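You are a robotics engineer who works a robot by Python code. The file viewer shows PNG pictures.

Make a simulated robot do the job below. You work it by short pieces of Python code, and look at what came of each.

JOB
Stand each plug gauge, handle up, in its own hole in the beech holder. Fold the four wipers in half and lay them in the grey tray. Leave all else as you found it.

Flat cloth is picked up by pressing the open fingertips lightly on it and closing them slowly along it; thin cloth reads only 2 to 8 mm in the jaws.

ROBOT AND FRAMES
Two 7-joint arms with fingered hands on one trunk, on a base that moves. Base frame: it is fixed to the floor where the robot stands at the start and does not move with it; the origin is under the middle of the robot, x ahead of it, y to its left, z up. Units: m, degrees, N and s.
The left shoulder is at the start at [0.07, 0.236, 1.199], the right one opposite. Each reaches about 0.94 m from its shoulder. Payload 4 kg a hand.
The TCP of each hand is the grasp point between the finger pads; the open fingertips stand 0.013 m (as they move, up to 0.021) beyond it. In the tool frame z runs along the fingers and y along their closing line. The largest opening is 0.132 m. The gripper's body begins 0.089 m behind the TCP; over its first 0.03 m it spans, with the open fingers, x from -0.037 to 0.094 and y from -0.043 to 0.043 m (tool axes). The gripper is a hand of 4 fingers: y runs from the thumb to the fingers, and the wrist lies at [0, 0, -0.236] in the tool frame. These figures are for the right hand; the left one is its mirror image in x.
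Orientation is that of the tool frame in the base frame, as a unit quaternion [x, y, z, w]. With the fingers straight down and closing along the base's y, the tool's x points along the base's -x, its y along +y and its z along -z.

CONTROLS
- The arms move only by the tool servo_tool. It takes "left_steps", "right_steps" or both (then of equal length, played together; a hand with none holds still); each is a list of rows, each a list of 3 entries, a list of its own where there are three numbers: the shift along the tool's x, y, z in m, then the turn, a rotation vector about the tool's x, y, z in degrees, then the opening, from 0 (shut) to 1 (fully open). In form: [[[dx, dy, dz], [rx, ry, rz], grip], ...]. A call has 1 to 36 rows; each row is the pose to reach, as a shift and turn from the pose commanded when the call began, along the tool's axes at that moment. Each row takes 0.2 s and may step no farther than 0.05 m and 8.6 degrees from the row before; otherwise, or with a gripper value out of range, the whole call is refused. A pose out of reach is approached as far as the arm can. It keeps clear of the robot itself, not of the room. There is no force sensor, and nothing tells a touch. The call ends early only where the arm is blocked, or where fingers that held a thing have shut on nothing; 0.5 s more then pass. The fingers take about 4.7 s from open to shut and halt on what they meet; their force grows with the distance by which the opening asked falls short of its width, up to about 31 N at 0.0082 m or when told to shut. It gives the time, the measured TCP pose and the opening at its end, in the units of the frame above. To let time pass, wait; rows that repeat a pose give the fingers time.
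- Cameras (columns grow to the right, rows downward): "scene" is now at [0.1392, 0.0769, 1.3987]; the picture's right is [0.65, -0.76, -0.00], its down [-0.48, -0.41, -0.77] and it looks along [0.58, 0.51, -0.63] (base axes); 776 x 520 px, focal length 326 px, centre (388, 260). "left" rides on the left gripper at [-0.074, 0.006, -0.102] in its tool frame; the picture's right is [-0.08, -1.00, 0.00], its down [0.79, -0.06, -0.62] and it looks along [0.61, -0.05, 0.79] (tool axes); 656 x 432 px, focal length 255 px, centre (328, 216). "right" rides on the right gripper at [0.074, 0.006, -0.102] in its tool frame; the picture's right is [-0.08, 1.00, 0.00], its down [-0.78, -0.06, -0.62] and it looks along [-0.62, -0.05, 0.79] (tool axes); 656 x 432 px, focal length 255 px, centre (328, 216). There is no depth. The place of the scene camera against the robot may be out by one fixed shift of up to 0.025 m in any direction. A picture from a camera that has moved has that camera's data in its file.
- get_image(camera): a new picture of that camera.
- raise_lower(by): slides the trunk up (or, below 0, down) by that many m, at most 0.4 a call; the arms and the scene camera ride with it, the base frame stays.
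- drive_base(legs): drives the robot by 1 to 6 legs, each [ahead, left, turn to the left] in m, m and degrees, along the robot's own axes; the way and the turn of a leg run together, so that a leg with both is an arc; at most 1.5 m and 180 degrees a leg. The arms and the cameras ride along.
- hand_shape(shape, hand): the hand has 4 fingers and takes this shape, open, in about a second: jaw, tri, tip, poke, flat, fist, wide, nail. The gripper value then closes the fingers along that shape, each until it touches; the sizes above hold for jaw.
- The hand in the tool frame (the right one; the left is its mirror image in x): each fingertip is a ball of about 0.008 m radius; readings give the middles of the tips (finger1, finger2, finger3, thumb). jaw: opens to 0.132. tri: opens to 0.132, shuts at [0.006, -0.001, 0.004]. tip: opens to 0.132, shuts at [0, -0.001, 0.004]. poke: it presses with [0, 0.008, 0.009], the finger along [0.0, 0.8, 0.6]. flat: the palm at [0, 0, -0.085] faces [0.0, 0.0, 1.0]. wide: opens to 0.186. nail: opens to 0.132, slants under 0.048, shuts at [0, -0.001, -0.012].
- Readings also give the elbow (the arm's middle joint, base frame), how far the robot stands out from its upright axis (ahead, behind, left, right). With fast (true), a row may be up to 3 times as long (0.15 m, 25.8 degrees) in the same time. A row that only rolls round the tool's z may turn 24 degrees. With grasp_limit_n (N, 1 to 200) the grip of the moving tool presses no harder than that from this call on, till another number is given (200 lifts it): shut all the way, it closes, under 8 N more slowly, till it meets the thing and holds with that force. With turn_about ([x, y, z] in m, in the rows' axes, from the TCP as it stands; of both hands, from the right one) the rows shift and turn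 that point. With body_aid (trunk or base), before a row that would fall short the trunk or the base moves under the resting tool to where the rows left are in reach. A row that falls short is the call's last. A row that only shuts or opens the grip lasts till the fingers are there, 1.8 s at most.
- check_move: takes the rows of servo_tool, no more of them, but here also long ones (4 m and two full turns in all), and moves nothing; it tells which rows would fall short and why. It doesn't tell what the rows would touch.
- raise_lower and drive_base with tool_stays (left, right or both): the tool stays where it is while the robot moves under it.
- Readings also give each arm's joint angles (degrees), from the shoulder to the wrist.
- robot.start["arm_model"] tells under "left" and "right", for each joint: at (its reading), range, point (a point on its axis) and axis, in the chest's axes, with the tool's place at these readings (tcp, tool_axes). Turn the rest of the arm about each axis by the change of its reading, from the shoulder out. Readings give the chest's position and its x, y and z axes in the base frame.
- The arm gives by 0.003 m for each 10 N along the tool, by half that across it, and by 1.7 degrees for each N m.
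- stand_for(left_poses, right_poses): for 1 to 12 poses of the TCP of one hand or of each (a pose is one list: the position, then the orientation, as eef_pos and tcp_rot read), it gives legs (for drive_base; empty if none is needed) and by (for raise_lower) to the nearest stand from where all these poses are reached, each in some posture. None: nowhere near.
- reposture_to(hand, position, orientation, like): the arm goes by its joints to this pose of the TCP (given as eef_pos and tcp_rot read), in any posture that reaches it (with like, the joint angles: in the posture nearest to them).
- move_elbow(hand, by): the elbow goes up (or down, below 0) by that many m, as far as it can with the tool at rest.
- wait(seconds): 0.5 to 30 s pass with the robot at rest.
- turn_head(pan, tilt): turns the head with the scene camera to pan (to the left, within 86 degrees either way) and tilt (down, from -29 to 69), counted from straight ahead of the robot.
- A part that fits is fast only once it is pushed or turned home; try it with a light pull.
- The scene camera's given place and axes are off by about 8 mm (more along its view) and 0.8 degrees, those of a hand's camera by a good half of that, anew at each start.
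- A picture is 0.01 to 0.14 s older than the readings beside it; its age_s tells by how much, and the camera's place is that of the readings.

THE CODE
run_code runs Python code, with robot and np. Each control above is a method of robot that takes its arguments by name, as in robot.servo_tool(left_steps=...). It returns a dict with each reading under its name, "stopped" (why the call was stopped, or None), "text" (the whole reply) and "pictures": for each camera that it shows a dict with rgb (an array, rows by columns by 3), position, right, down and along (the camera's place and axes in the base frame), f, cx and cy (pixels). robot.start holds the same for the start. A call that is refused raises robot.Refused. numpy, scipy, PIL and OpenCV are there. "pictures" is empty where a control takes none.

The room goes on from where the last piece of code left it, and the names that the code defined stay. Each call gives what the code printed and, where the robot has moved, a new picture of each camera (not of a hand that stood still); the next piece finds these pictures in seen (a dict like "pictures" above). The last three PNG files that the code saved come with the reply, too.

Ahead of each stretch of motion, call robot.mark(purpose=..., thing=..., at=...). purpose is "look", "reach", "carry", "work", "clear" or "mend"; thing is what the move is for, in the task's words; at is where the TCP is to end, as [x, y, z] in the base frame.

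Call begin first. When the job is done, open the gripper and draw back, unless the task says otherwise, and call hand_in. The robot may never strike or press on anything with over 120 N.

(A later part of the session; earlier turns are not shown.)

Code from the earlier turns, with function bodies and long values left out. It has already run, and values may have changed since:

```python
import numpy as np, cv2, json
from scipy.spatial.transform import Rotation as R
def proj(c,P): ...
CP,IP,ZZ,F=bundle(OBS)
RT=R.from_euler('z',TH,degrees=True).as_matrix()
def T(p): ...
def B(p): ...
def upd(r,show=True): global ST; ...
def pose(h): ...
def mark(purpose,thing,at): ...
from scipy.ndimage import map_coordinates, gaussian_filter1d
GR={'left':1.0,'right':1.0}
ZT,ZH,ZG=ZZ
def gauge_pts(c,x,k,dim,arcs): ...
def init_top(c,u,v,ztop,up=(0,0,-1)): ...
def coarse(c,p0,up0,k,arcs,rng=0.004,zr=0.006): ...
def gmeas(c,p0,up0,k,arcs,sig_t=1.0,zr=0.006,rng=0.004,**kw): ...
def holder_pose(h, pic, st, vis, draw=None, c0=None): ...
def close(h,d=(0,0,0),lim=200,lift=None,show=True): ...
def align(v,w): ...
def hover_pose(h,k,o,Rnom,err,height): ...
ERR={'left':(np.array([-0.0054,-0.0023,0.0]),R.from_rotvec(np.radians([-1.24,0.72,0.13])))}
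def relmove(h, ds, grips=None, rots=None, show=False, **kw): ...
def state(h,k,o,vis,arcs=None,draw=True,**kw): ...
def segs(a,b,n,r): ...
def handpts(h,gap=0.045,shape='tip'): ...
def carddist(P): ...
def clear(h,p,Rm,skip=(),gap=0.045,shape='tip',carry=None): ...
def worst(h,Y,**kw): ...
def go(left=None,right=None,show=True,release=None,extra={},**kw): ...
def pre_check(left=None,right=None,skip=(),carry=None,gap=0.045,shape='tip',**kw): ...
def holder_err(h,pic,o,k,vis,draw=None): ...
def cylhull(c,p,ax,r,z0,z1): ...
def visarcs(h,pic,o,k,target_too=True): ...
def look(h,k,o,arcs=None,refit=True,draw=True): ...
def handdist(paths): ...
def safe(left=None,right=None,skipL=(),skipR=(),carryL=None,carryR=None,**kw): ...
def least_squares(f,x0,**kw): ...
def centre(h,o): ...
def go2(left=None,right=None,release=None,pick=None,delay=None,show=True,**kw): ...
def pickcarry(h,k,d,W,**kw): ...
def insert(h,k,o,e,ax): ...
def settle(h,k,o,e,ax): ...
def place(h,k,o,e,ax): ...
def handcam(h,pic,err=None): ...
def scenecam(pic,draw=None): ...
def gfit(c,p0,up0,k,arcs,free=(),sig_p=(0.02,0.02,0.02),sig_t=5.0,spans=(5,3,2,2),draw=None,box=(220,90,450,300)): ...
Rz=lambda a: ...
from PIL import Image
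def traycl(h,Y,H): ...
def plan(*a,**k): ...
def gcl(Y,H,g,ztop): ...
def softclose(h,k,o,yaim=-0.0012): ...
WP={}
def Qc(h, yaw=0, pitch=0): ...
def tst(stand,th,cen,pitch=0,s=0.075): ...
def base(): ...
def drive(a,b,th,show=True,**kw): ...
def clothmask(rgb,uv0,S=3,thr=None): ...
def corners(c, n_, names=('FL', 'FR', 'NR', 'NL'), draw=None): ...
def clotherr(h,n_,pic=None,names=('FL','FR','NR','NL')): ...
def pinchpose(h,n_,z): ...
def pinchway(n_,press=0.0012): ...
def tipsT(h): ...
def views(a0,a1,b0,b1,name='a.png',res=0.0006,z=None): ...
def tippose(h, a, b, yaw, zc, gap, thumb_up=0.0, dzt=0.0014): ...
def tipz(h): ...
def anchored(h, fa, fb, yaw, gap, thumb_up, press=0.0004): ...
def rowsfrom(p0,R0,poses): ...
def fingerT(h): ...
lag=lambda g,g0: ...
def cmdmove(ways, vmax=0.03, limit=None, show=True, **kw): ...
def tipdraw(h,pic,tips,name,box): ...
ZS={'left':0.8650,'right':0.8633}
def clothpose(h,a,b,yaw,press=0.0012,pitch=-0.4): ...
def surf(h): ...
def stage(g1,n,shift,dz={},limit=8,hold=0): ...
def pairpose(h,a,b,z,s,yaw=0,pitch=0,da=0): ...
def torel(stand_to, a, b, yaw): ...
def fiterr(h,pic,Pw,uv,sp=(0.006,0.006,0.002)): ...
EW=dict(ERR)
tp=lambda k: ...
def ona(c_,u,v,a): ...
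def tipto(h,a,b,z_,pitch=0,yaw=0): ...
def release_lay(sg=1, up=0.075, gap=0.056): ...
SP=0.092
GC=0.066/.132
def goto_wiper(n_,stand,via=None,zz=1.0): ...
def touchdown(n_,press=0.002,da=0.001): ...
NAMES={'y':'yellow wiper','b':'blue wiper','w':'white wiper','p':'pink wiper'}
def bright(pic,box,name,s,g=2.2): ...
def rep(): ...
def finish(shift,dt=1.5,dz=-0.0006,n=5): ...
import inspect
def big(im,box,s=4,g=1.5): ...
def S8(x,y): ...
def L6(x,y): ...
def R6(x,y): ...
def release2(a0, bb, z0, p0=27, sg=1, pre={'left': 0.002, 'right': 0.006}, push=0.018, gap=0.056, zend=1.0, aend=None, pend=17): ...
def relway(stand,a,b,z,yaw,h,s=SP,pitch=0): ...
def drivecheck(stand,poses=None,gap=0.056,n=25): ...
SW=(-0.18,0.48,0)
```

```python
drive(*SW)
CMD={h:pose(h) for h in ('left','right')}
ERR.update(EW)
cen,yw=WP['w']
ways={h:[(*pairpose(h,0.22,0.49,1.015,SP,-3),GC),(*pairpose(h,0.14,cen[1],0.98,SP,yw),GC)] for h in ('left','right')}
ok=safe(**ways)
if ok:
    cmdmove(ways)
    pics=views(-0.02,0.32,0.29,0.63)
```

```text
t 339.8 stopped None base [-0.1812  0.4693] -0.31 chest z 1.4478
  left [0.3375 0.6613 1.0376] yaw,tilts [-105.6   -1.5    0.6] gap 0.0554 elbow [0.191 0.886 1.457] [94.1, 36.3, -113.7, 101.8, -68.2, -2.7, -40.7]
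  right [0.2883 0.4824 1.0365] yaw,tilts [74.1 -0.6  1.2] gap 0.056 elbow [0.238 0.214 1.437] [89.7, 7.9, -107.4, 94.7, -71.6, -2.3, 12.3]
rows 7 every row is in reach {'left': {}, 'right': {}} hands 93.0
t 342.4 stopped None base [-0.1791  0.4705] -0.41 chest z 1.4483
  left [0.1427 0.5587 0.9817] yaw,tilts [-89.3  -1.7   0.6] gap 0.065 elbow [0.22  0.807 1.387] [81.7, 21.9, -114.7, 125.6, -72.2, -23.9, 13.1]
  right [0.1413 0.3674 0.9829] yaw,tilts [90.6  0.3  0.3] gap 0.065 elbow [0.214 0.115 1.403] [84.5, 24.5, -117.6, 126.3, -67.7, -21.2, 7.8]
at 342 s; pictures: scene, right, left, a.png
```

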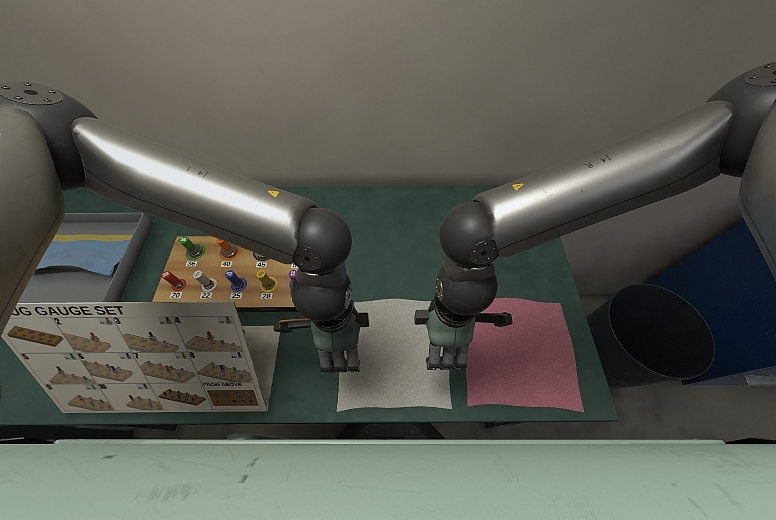

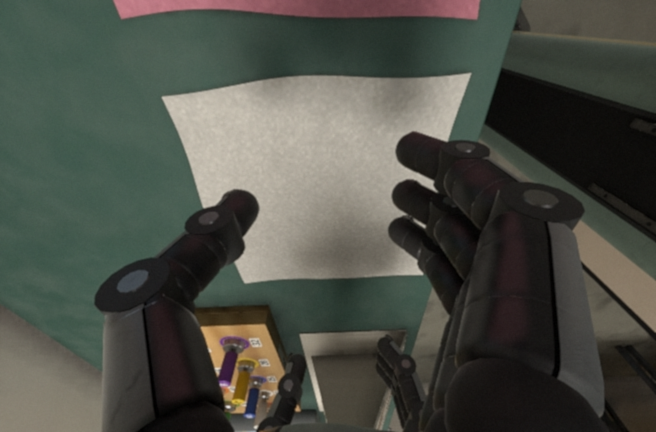

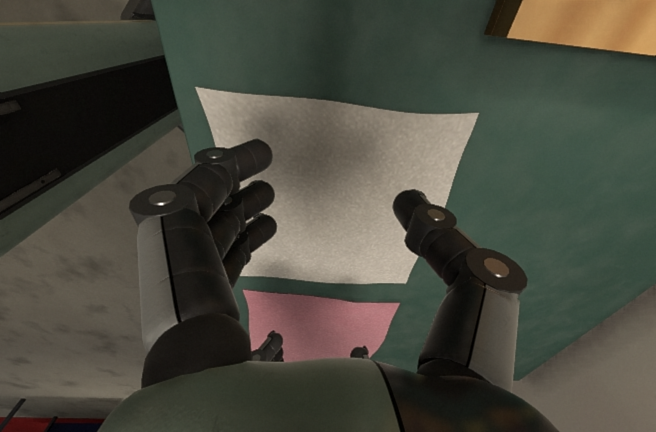

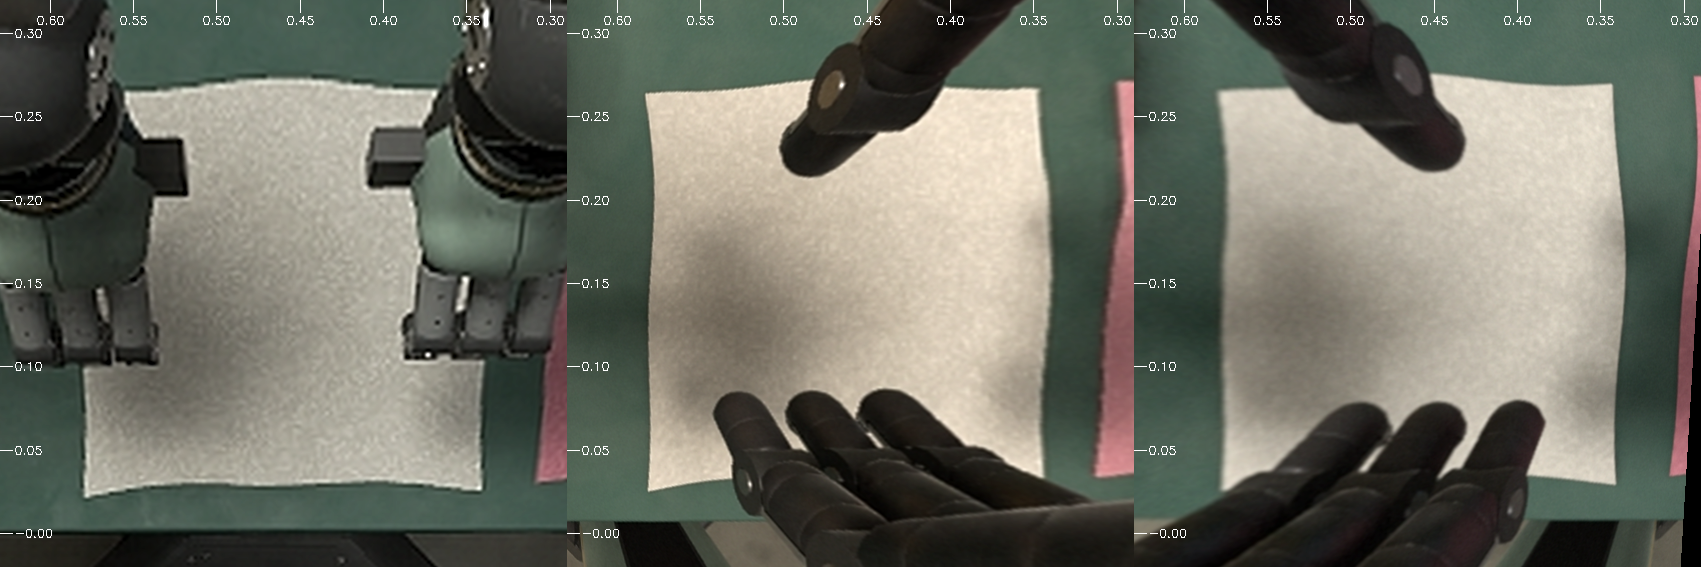

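```python
for h in ('left','right'): clotherr(h,'w',pics[h])
for h in ('left','right'): print(h,ST[h+'_fingertips'],fingerT(h).round(4))
print({k:F['w'+k].round(4) for k in ('FL','FR','NR','NL')})
print({k:F['p'+k].round(4) for k in ('FL','FR','NR','NL')})
Image.fromarray(np.hstack([big(pics['left']['rgb'],(180,120,460,270),4,2.2)])).save('a.png')
Image.fromarray(big(pics['scene']['rgb'],(0,195,170,315),8,1.8)).save('b.png')
```

```text
left ['FL', 'FR', 'NR', 'NL'] true-told [-5.1 -1.   0.6] [-0.79  1.18  0.23] res px [ 0.1  0.   0.7 -0.  -2.5 -0.2 -0.   0.2]
right ['FL', 'FR', 'NR', 'NL'] true-told [ 0.9  4.4 -0.7] [-0.24 -0.25  0.33] res px [-0.1 -0.1 -0.2 -0.1 -0.1  0.2  3.  -0. ]
left [[-0.0229, 0.0403, 0.005], [-0.0007, 0.0414, 0.0058], [0.0231, 0.0399, 0.0061], [-0.0004, -0.0423, 0.0043]] [[0.097  0.5799 0.9768]
 [0.0963 0.5577 0.9761]
 [0.0981 0.5339 0.9759]
 [0.1799 0.5587 0.9784]]
right [[0.0228, 0.0413, 0.0051], [-0.0003, 0.0412, 0.0047], [-0.0236, 0.0404, 0.0045], [0.0002, -0.0422, 0.0036]] [[0.1013 0.3483 0.9771]
 [0.101  0.3714 0.9776]
 [0.1015 0.3947 0.9778]
 [0.1844 0.3723 0.9786]]
{'FL': array([0.6101, 0.7322, 0.8619]), 'FR': array([0.6493, 0.4952, 0.8619]), 'NR': array([0.4088, 0.4572, 0.862 ]), 'NL': array([0.3696, 0.6946, 0.8618])}
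{'FL': array([0.6607, 0.4478, 0.8618]), 'FR': array([0.6827, 0.2087, 0.8619]), 'NR': array([0.4413, 0.1882, 0.8619]), 'NL': array([0.4193, 0.4266, 0.8614])}
at 342 s; pictures: a.png, b.png
```

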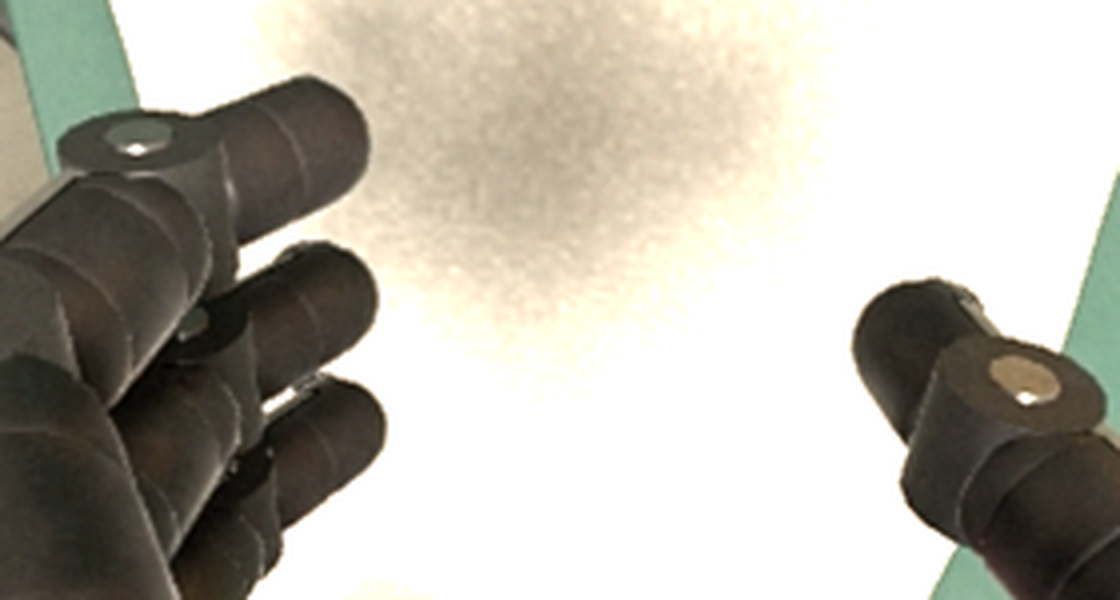

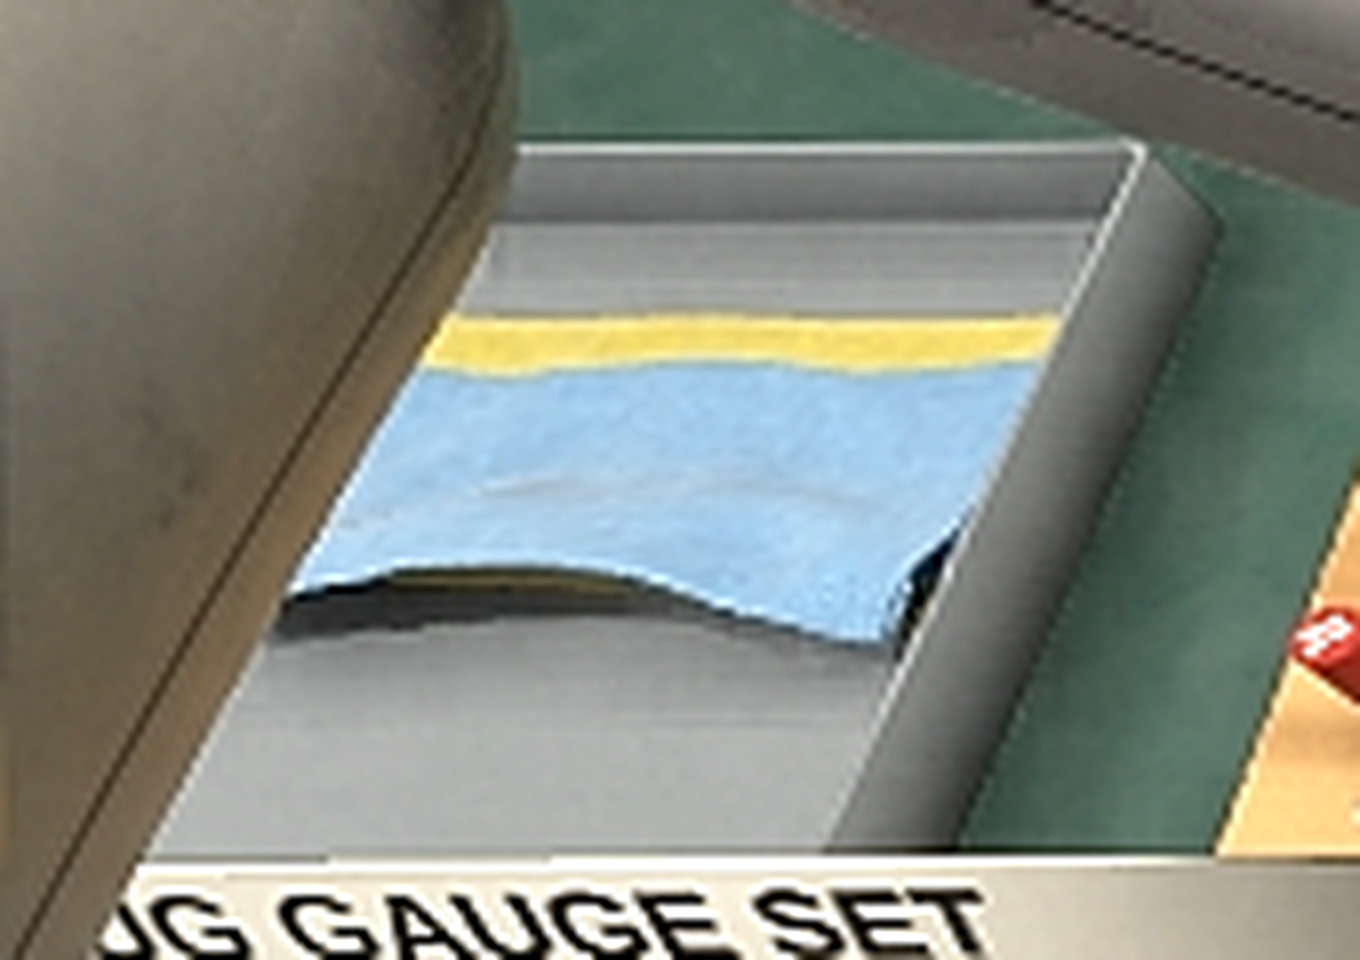

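```python
ERR.update(EW)
clotherr('left','w',pics['left'],names=('FL','FR','NL'));clotherr('right','w',pics['right'],names=('FL','FR','NR'))
CUR='w';cen,yw=WP[CUR]
ua=R.from_euler('z',yw,degrees=True).apply([1,0,0]);ub=R.from_euler('z',yw,degrees=True).apply([0,1,0])
PIT={'left':-2.4,'right':-1.6}
def thumbpose(h,q,zs,pitch,yaw,gap=0.066):
    # true pose such that the thumb's lowest point is at q (a,b), height zs
    Rt=Qc(h,yaw,pitch);m=Rt.apply([0,-(gap/2+0.0095),0.004])
    pt=np.array([q[0],q[1],zs+0.0095])-m
    return pt-ERR[h][0],ERR[h][1].inv()*Rt
TH={h:cen+ua*0.026+ub*sg*SP for h,sg in (('left',1),('right',-1))}
ways={h:[(*thumbpose(h,TH[h],0.905,PIT[h],yw),GC,0.03),(*thumbpose(h,TH[h],0.876,PIT[h],yw),GC,0.015)] for h in TH}
mark('reach',NAMES[CUR],ways['left'][-1][0]-[0,0,0.012])
cmdmove(ways)
pics=views(-0.02,0.32,0.29,0.63)
E0=dict(ERR)
clotherr('left','w',pics['left'],names=('FL','NL'));clotherr('right','w',pics['right'],names=('FR','NR'))
for h in ('left','right'): print(h,fingerT(h).round(4))
```

```text
left ['FL', 'FR', 'NL'] true-told [-4.6 -0.9  0.6] [-0.86  1.3   0.29] res px [-0.   0.2  0.3 -0.  -0.2 -0.1]
right ['FL', 'FR', 'NR'] true-told [-0.1  4.9 -0.9] [-0.41 -0.6   0.21] res px [ 0.   0.1 -0.1  0.   0.1  0. ]
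Traceback (most recent call last):
  File "code165", line 14, in <module>
    cmdmove(ways)
    ~~~~~~~^^^^^^
  File "code121", line 8, in cmdmove
    r=robot.servo_tool(**st,**({} if limit is None else {'grasp_limit_n':limit}));upd(r,show)
                                                                                  ~~~^^^^^^^^
  File "code14", line 7, in upd
    print('t',r['time'],'stopped',r['stopped'],'base',T(list(r['robot x, y, heading'][:2])+[0])[:2],round(r['robot x, y, heading'][2]-TH,2),'chest z',r['chest position'][2])
                                                                                                          ~~~~~~~~~~~~~~~~~~~~~~~~~~~^~~
TypeError: unsupported operand type(s) for -: 'float' and 'dict'
at 344 s; pictures: scene, right, left
```

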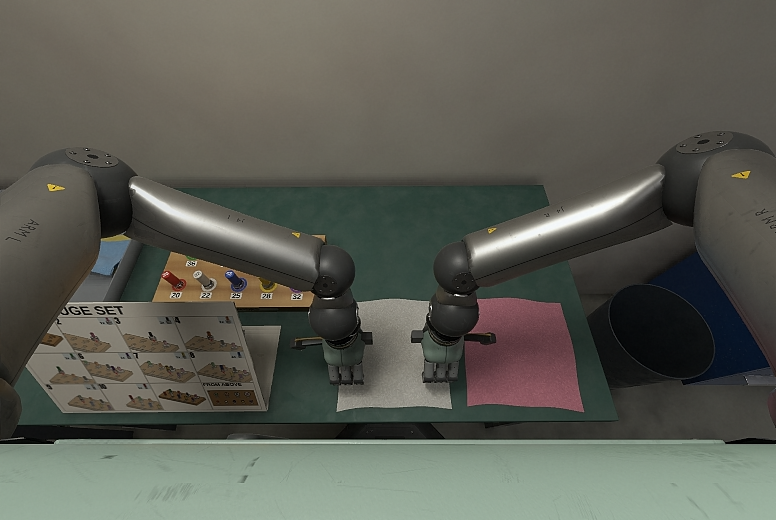

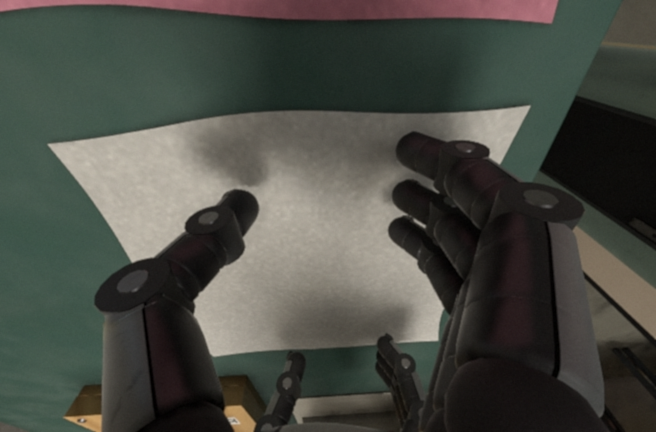

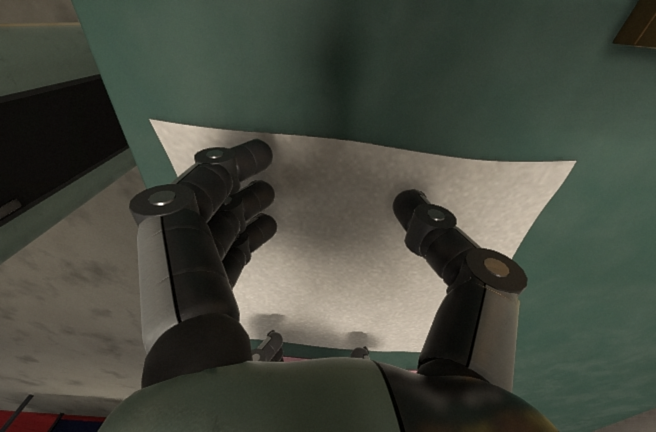

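```python
THB=TH;TH=8.413194310990669
upd(ST)
for h in ways: CMD[h]=ways[h][-1][:2];GR[h]=GC
print(base())
pics=views(-0.02,0.32,0.29,0.63)
clotherr('left','w',pics['left'],names=('FL','NL'));clotherr('right','w',pics['right'],names=('FR','NR'))
for h in ('left','right'): print(h,fingerT(h).round(4))
rep()
```

```text
t 344.1 stopped None base [-0.1791  0.4705] -0.41 chest z 1.4483
  left [0.1348 0.5573 0.8905] yaw,tilts [-89.4   0.8   0.7] gap 0.065 elbow [0.204 0.803 1.326] [71.2, 20.9, -119.2, 112.1, -62.9, -28.7, -0.3]
  right [0.1328 0.3674 0.8921] yaw,tilts [90.6  2.2  0.1] gap 0.065 elbow [0.202 0.122 1.34 ] [73.7, 23.0, -122.0, 113.4, -59.3, -26.4, -4.1]
(array([-0.1791,  0.4705]), -0.4131943109906686)
left ['FL', 'NL'] true-told [-5.  -1.6  0.4] [-0.89  1.34  0.26] res px [-0. -0.  0. -0.]
right ['FR', 'NR'] true-told [ 0.1  4.7 -0.9] [-0.41 -0.63  0.27] res px [ 0.  0. -0. -0.]
left [[0.089  0.5779 0.8873]
 [0.0882 0.5557 0.8866]
 [0.09   0.532  0.8863]
 [0.1719 0.5567 0.8851]]
right [[0.0918 0.3486 0.8873]
 [0.0915 0.3717 0.8876]
 [0.092  0.395  0.8877]
 [0.1749 0.3725 0.8864]]
left [ 0.5  2.6 -0.2] [-0.13 -0.33 -0.1 ] [879.1 878.4 878.1 875.1] [[-0.0229, 0.0403, 0.005], [-0.0007, 0.0414, 0.0058], [0.0231, 0.0399, 0.0061], [-0.0004, -0.0423, 0.0043]]
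right [-0.1  2.5  0.5] [-0.33 -0.01 -0.17] [880.5 880.7 880.8 877.9] [[0.0228, 0.0413, 0.0051], [-0.0003, 0.0412, 0.0047], [-0.0236, 0.0404, 0.0045], [0.0002, -0.0422, 0.0036]]
at 344 s; pictures: a.png
```

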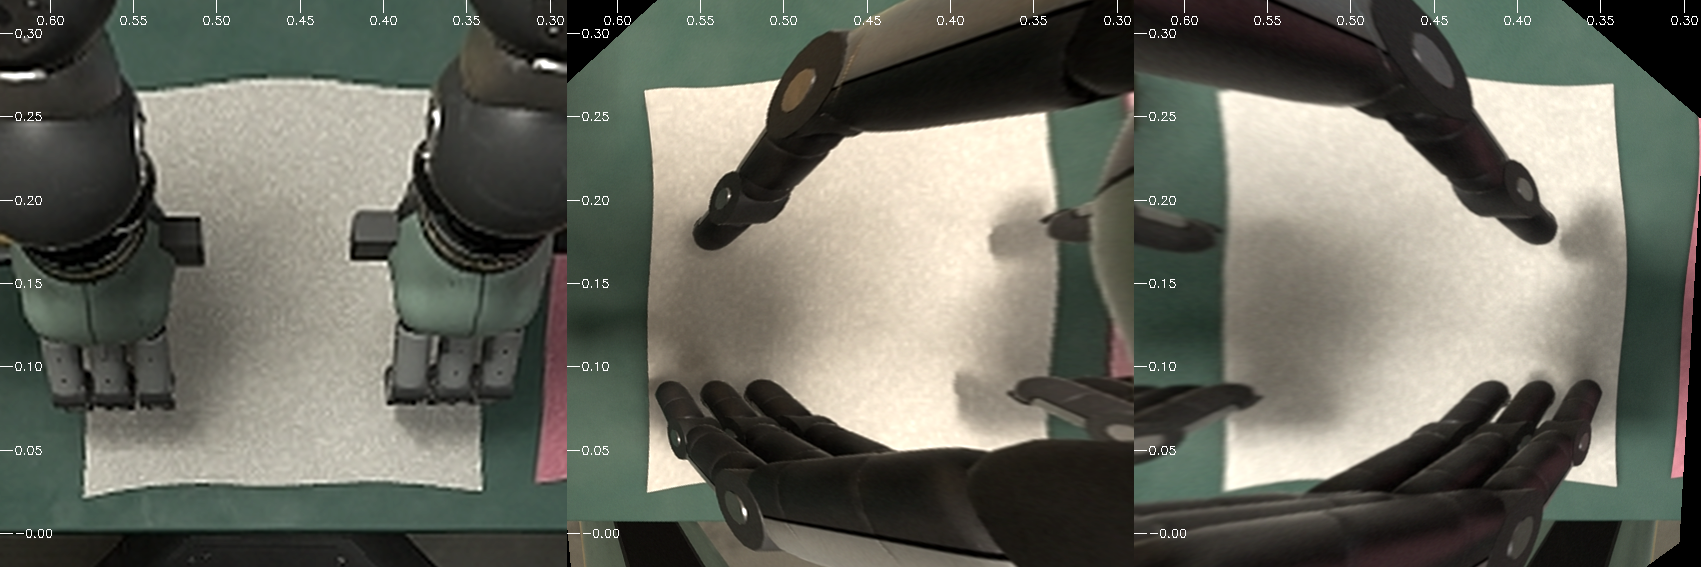

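```python
for h in CMD: CMD[h]=(CMD[h][0]+[0,0.0025,0],CMD[h][1])
def nudge(d,n=3,fr=None,hold=0,dpitch={}):
    st={}
    for h in d:
        p0,R0=CMD[h];fs=np.linspace(0,1,n+1)[1:] if fr is None else fr
        P=[(p0+np.array(d[h])*f,R.from_rotvec(-ub*np.radians(dpitch.get(h,0)*f))*R0,GR[h]) for f in fs];P+=[P[-1]]*hold
        st[h+'_steps']=rowsfrom(p0,R0,P);CMD[h]=P[-1][:2]
    r=robot.servo_tool(**st);upd(r,False)
    if r['stopped']:
        print('STOPPED',r['stopped'])
        for h in d: CMD[h]=pose(h)
    rep();return r
nudge({'left':[0.001,-0.003,-0.0134],'right':[0,-0.002,-0.0162]},fr=[0.4,0.68,0.88,1.0])
def look(box=(140,90,520,300),s=3,g=1.15):
    global pics
    pics={k:robot.get_image(camera=k)['pictures'][k] for k in ('left','right')}
    Image.fromarray(np.vstack([big(pics['left']['rgb'],box,s,g),big(pics['right']['rgb'][:,::-1],box,s,g)])).save('a.png')
look()
```

```text
left [ 0.   0.4 -0.6] [-0.04 -0.25 -0.1 ] [865.4 864.7 864.4 861.3] [[-0.0229, 0.0403, 0.005], [-0.0007, 0.0414, 0.0058], [0.0231, 0.0399, 0.0061], [-0.0004, -0.0423, 0.0043]]
right [0.4 0.7 0.9] [-0.26 -0.1  -0.17] [864.6 864.9 864.9 862.1] [[0.0228, 0.0413, 0.0051], [-0.0003, 0.0412, 0.0047], [-0.0236, 0.0404, 0.0045], [0.0002, -0.0422, 0.0036]]
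at 345 s; pictures: scene, right, left, a.png
```

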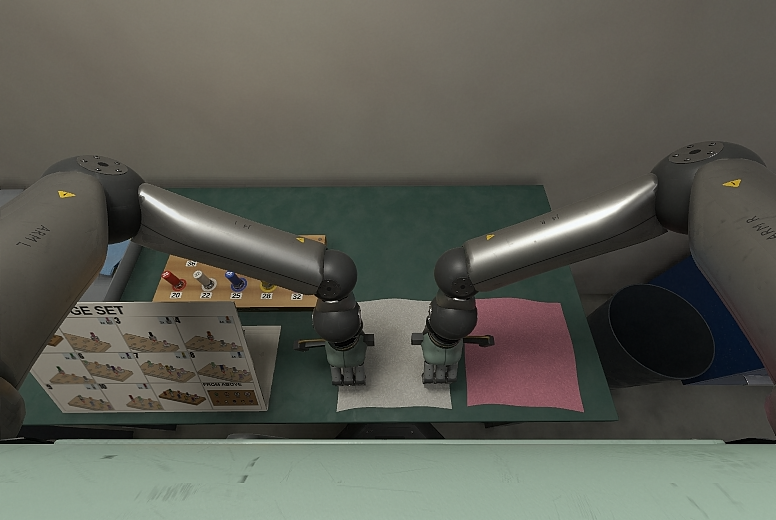

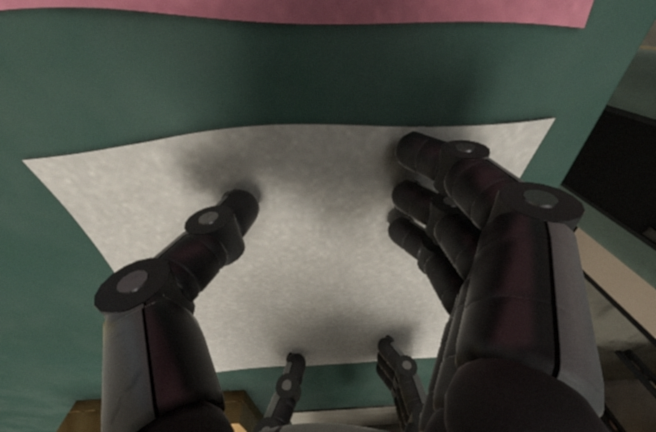

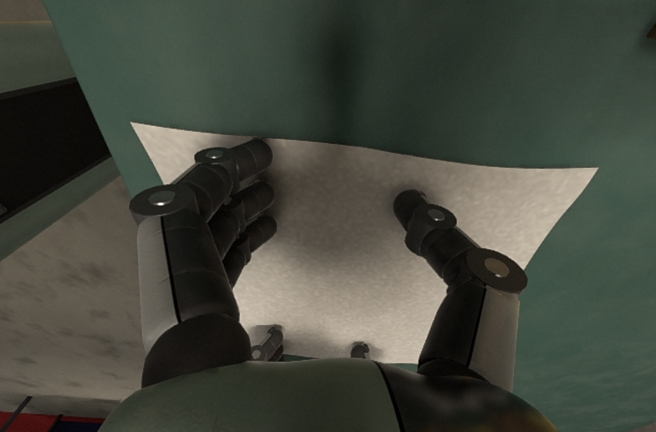

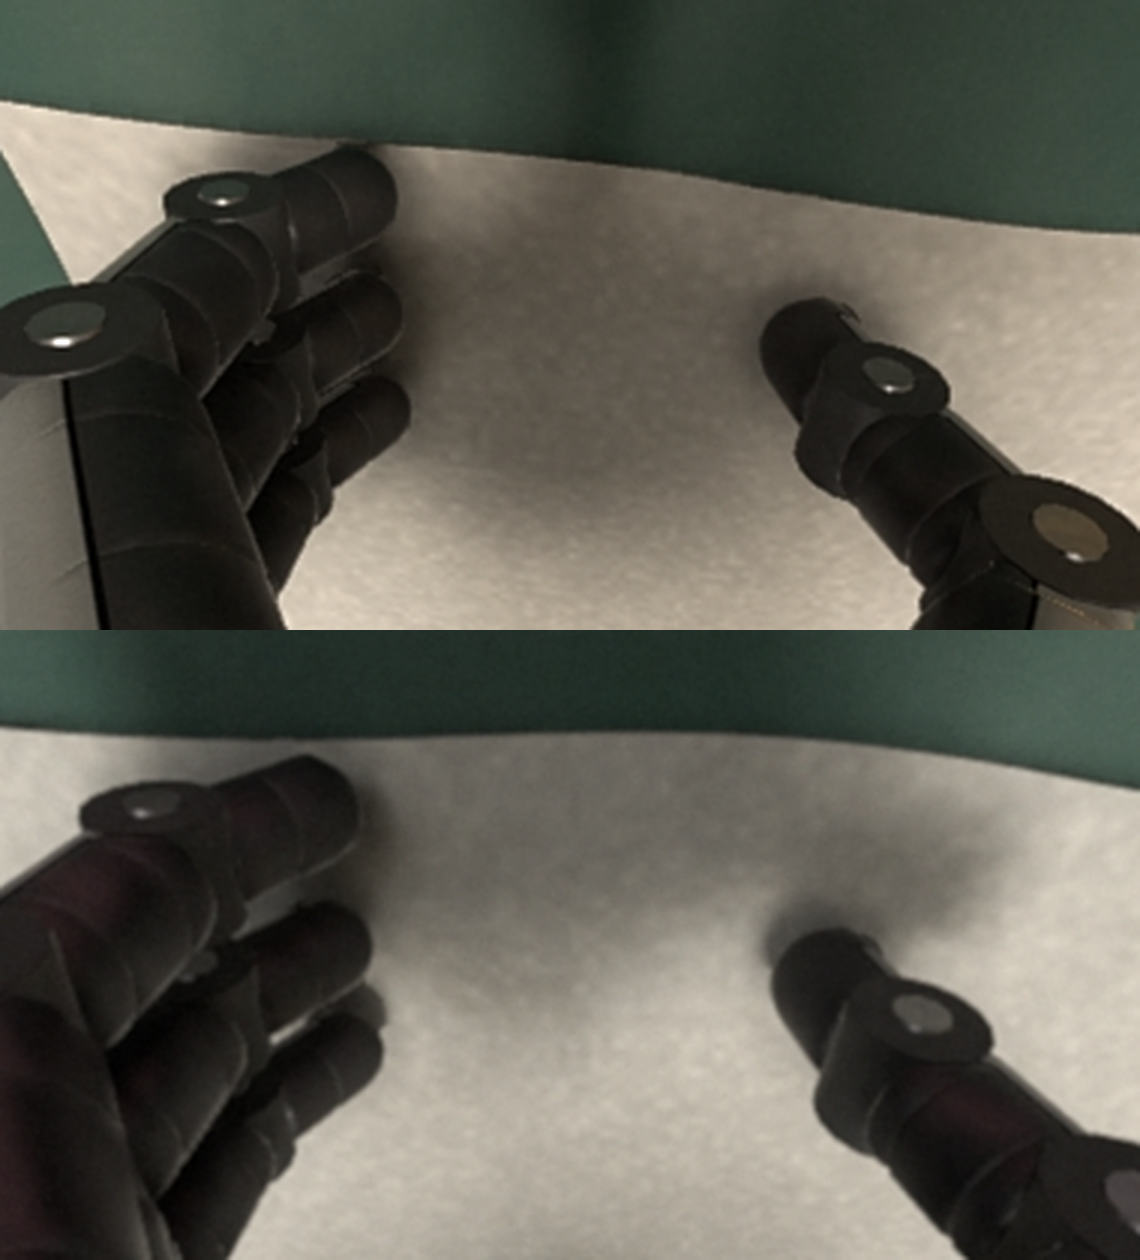

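```python
def clothmask(im,n_):
    f=cv2.GaussianBlur(im.astype(np.float32),(0,0),0.8);r_,g_,b_=f[...,0],f[...,1],f[...,2]
    if n_=='w': return (r_>0.88*g_)&(r_<1.3*g_)&(g_>75)
    return (r_>1.3*g_)&(r_>70)
def edges(show=True):
    cen,yw=WP[CUR];out={}
    for h,sg in (('left',1),('right',-1)):
        c_=handcam(h,pics[h]);m=clothmask(pics[h]['rgb'],CUR).astype(np.float32)
        aa=np.arange(-0.15,0.14,0.0005);res=[]
        for off in (0.104,0.108,0.112):
            Pw=B(np.array([cen[0],cen[1],ZT+0.001])+aa[:,None]*ua+sg*off*ub);uv=proj(c_,Pw)-0.5
            v=map_coordinates(m,[uv[:,1],uv[:,0]],order=1)>0.5
            v=cv2.erode(v.astype(np.uint8)[None],np.ones((1,5)))[0]>0
            i=np.where(v)[0]
            res.append((aa[i[0]]-0.001,aa[i[-1]]+0.001) if len(i) else (np.nan,np.nan))
        n_,f_=np.median(np.array(res),0);ft=(fingerT(h)-np.r_[cen[:2],0])@ua
        out[h]=(n_,f_,ft[1],ft[3])
        if show: print(h,'near %.0f far %.0f  take-up %.0f | finger %.0f thumb %.0f | far-thumb %.0f'%(n_*1e3,f_*1e3,241-(f_-n_)*1e3,ft[1]*1e3,ft[3]*1e3,(f_-ft[3])*1e3),np.round(np.array(res).T*1e3))
    return out
edges()
mark('work',NAMES[CUR],CMD['left'][0]-ua*0.05)
st={}
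for h in ('left','right'):
    p0,R0=CMD[h];dz=np.array([0,0,-0.001])
    P=[(p0+dz,R0,GR[h]),(p0+dz-ua*0.004,R0,GR[h]),(p0+dz-ua*0.009,R0,GR[h]),(p0+dz-ua*0.014,R0,GR[h])]
    st[h+'_steps']=rowsfrom(p0,R0,P);CMD[h]=P[-1][:2]
r=robot.servo_tool(**st);upd(r,False);rep();look();edges()
```

```text
left near -119 far 122  take-up -0 | finger -57 thumb 26 | far-thumb 95 [[-118. -119. -120.]
 [ 122.  122.  121.]]
right near -120 far 121  take-up -0 | finger -57 thumb 26 | far-thumb 95 [[-119. -120. -121.]
 [ 121.  121.  121.]]
left [ 0.5 -0.3  0.1] [-0.2  -0.08 -0.03] [865.2 864.5 864.2 861.3] [[-0.0229, 0.0403, 0.005], [-0.0007, 0.0414, 0.0058], [0.0231, 0.0399, 0.0061], [0.0008, -0.045, 0.0038]]
right [1.7 0.1 1.2] [-0.2  -0.51 -0.17] [863.8 863.5 863.2 861.7] [[0.023, 0.0383, 0.0048], [-0.0005, 0.0379, 0.005], [-0.0232, 0.0368, 0.0052], [0.0002, -0.0422, 0.0036]]
left near -119 far 110  take-up 12 | finger -71 thumb 16 | far-thumb 94 [[-118. -119. -120.]
 [ 110.  110.  109.]]
right near -120 far 107  take-up 14 | finger -66 thumb 14 | far-thumb 93 [[-119. -120. -120.]
 [ 107.  107.  107.]]
at 347 s; pictures: scene, right, left, a.png
```

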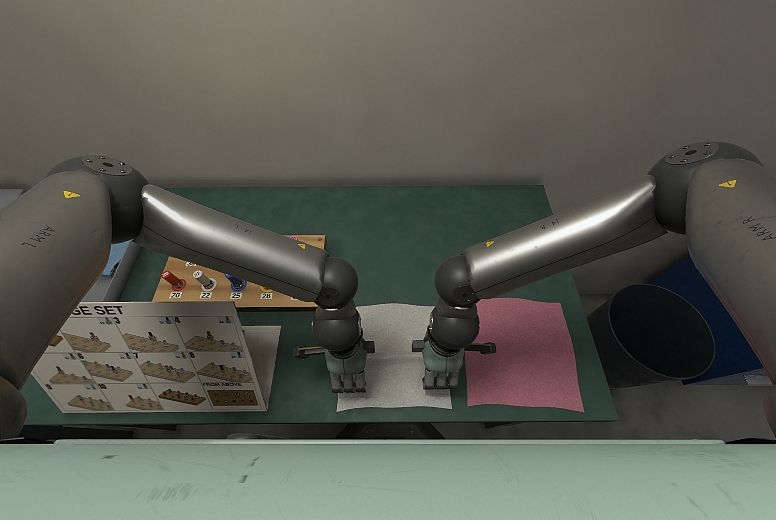

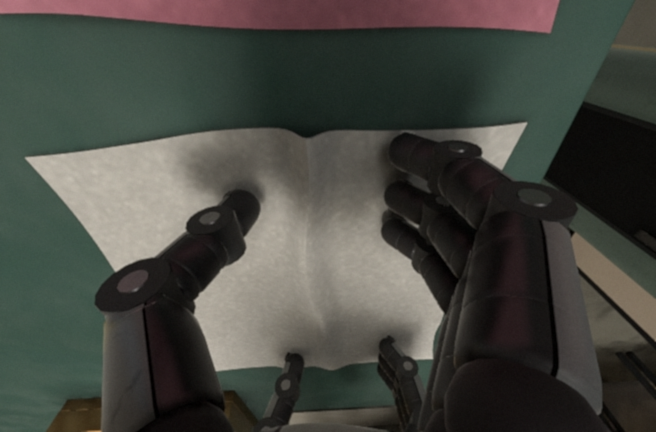

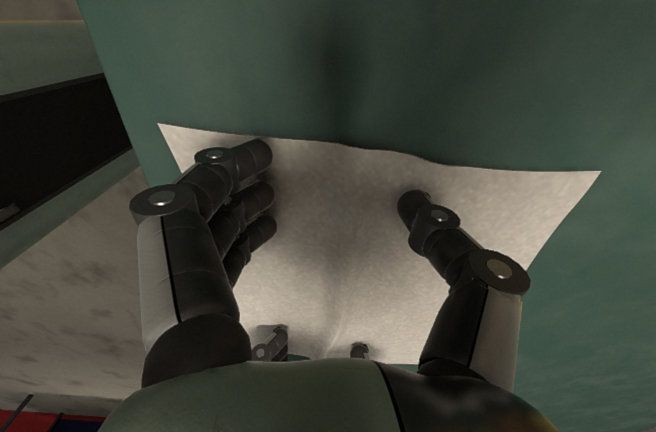

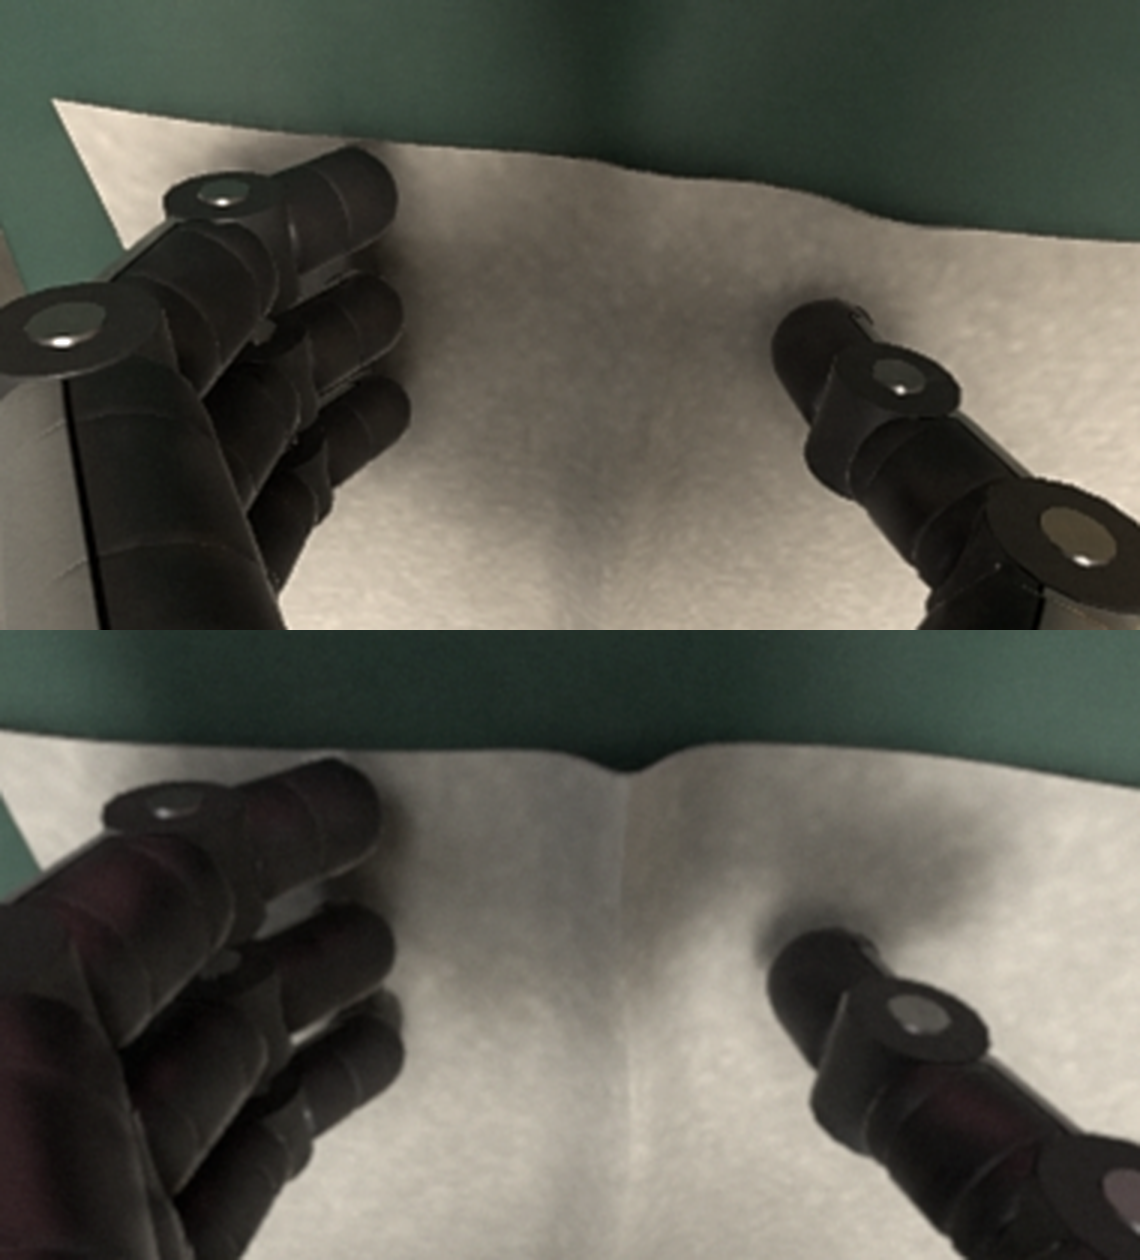

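```python
def sweep(dth,g1,n,dz={},dp={},hold=0,limit=7):
    # move each thumb by dth toward the robot while the gap goes to g1
    st={}
    for h in dth:
        p0,R0=CMD[h];g0=GR[h]*.132;P=[]
        for f in np.linspace(0,1,n+1)[1:]:
            g=g0+(g1[h]-g0)*f
            P.append((p0-ua*(dth[h]*f-(g0-g)/2)+[0,0,dz.get(h,0)*f],R.from_rotvec(-ub*np.radians(dp.get(h,0)*f))*R0,g/.132))
        P+=[P[-1]]*hold
        st[h+'_steps']=rowsfrom(p0,R0,P);CMD[h]=P[-1][:2];GR[h]=P[-1][2]
    r=robot.servo_tool(**st,grasp_limit_n=limit);upd(r,False)
    if r['stopped']:
        print('STOPPED',r['stopped'])
        for h in dth: CMD[h]=pose(h)
    rep();print([ST[h+'_finger_gap'] for h in ('left','right')]);return r
sweep({'left':0.021,'right':0.019},{'left':0.058,'right':0.058},4,dp={'right':-0.3})
look();edges()
```

```text
left [ 0.5 -0.1  0.1] [-0.2  -0.08 -0.03] [864.2 863.7 863.8 861.1] [[-0.0229, 0.0365, 0.0058], [0.0001, 0.0371, 0.0064], [0.0224, 0.0367, 0.0064], [0.0007, -0.043, 0.004]]
right [1.5 0.5 1.8] [-0.25 -0.4  -0.26] [865.  863.5 864.3 862.6] [[0.023, 0.0334, 0.0044], [0.0003, 0.033, 0.0058], [-0.0232, 0.0344, 0.0049], [0.0, -0.0394, 0.0031]]
[0.0614, 0.0555]
left near -76 far 90  take-up 75 | finger -84 thumb -3 | far-thumb 93 [[ -74.  -76. -119.]
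 [  91.   90.   90.]]
right near -122 far 89  take-up 30 | finger -77 thumb -4 | far-thumb 93 [[-121. -122. -122.]
 [  89.   89.   89.]]
at 348 s; pictures: scene, right, left, a.png
```

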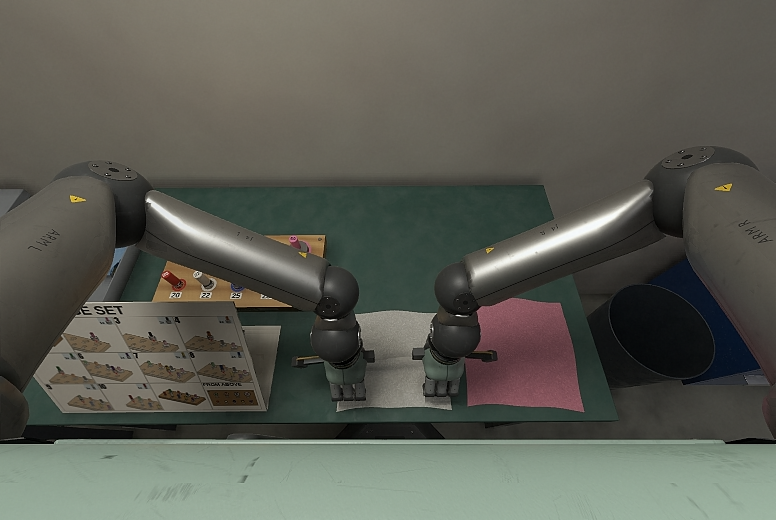

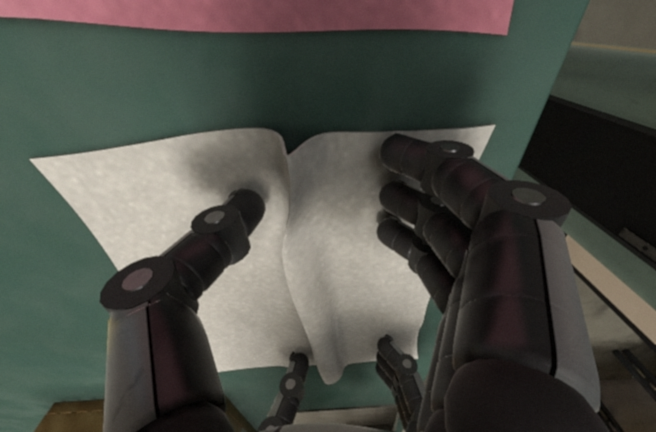

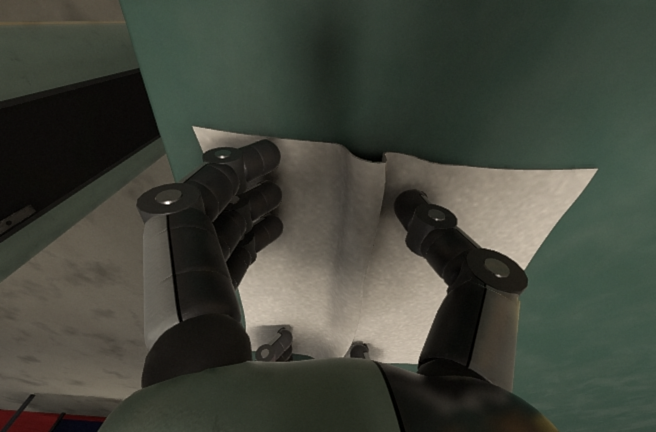

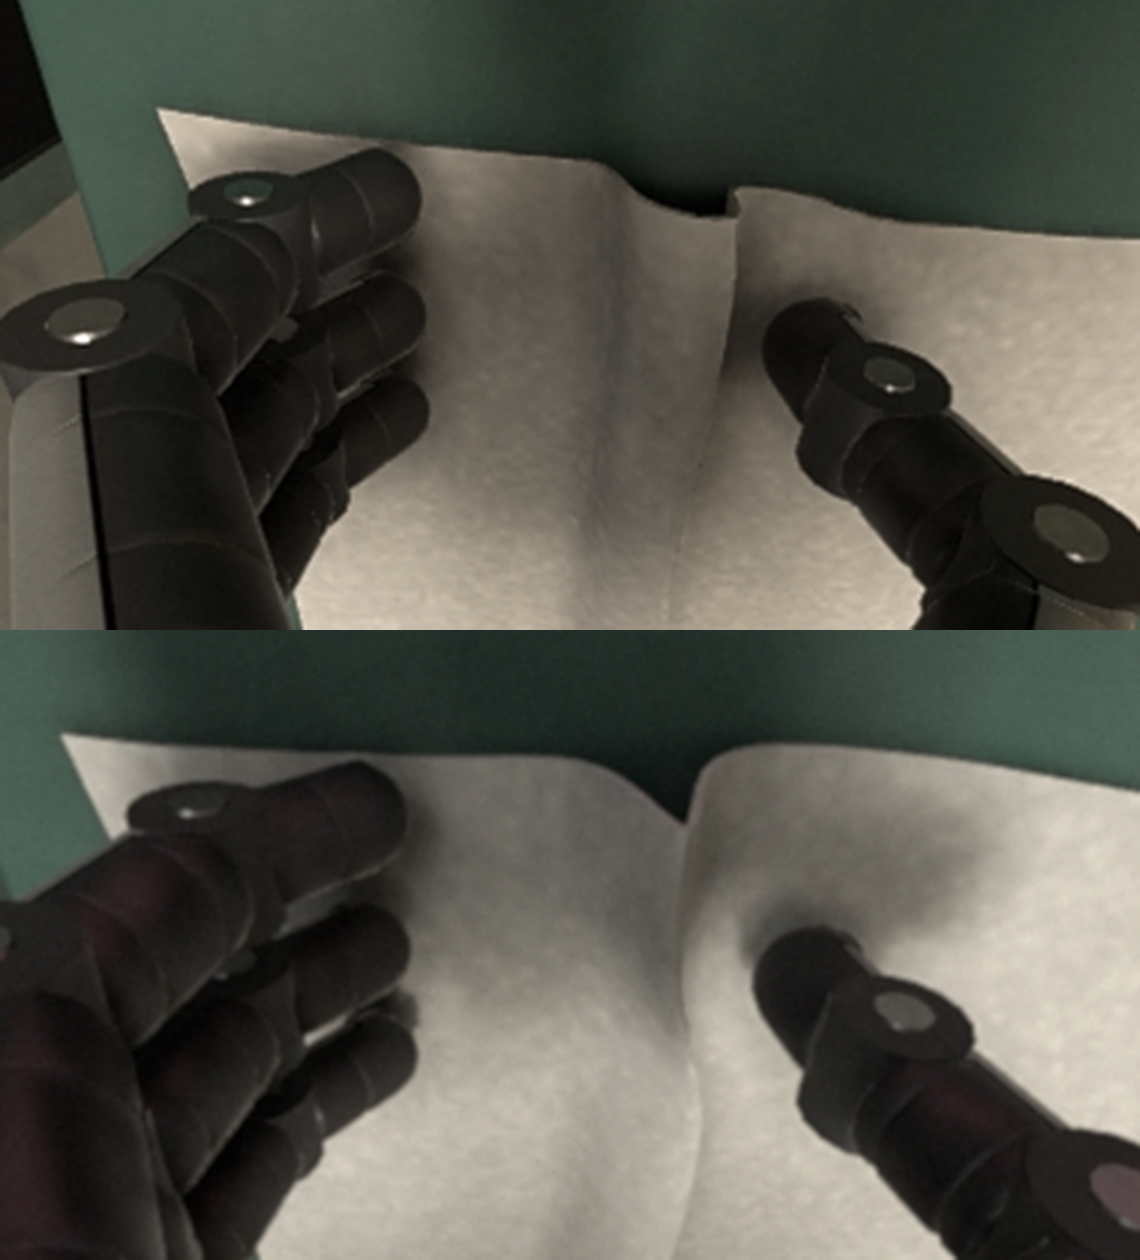

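```python
sweep({'left':0.019,'right':0.020},{'left':0.054,'right':0.054},4)
look();edges()
```

```text
left [1.  0.  0.1] [-0.2  -0.08 -0.1 ] [865.4 864.8 865.1 861.5] [[-0.0225, 0.0342, 0.0045], [0.0, 0.0349, 0.0052], [0.0236, 0.0339, 0.005], [-0.0002, -0.0412, 0.0037]]
right [2.4 0.5 1.5] [-0.25 -0.4  -0.26] [864.4 864.6 863.8 862.3] [[0.0221, 0.0315, 0.0046], [0.0007, 0.0328, 0.0043], [-0.0233, 0.0335, 0.0051], [0.0, -0.0394, 0.0031]]
[0.0566, 0.0538]
left near -147 far 71  take-up 23 | finger -98 thumb -22 | far-thumb 93 [[-151. -147. -142.]
 [  72.   71.   71.]]
right near -82 far 72  take-up 87 | finger -94 thumb -21 | far-thumb 93 [[-82. -81. -83.]
 [ 72.  72.  72.]]
at 349 s; pictures: scene, right, left, a.png
```

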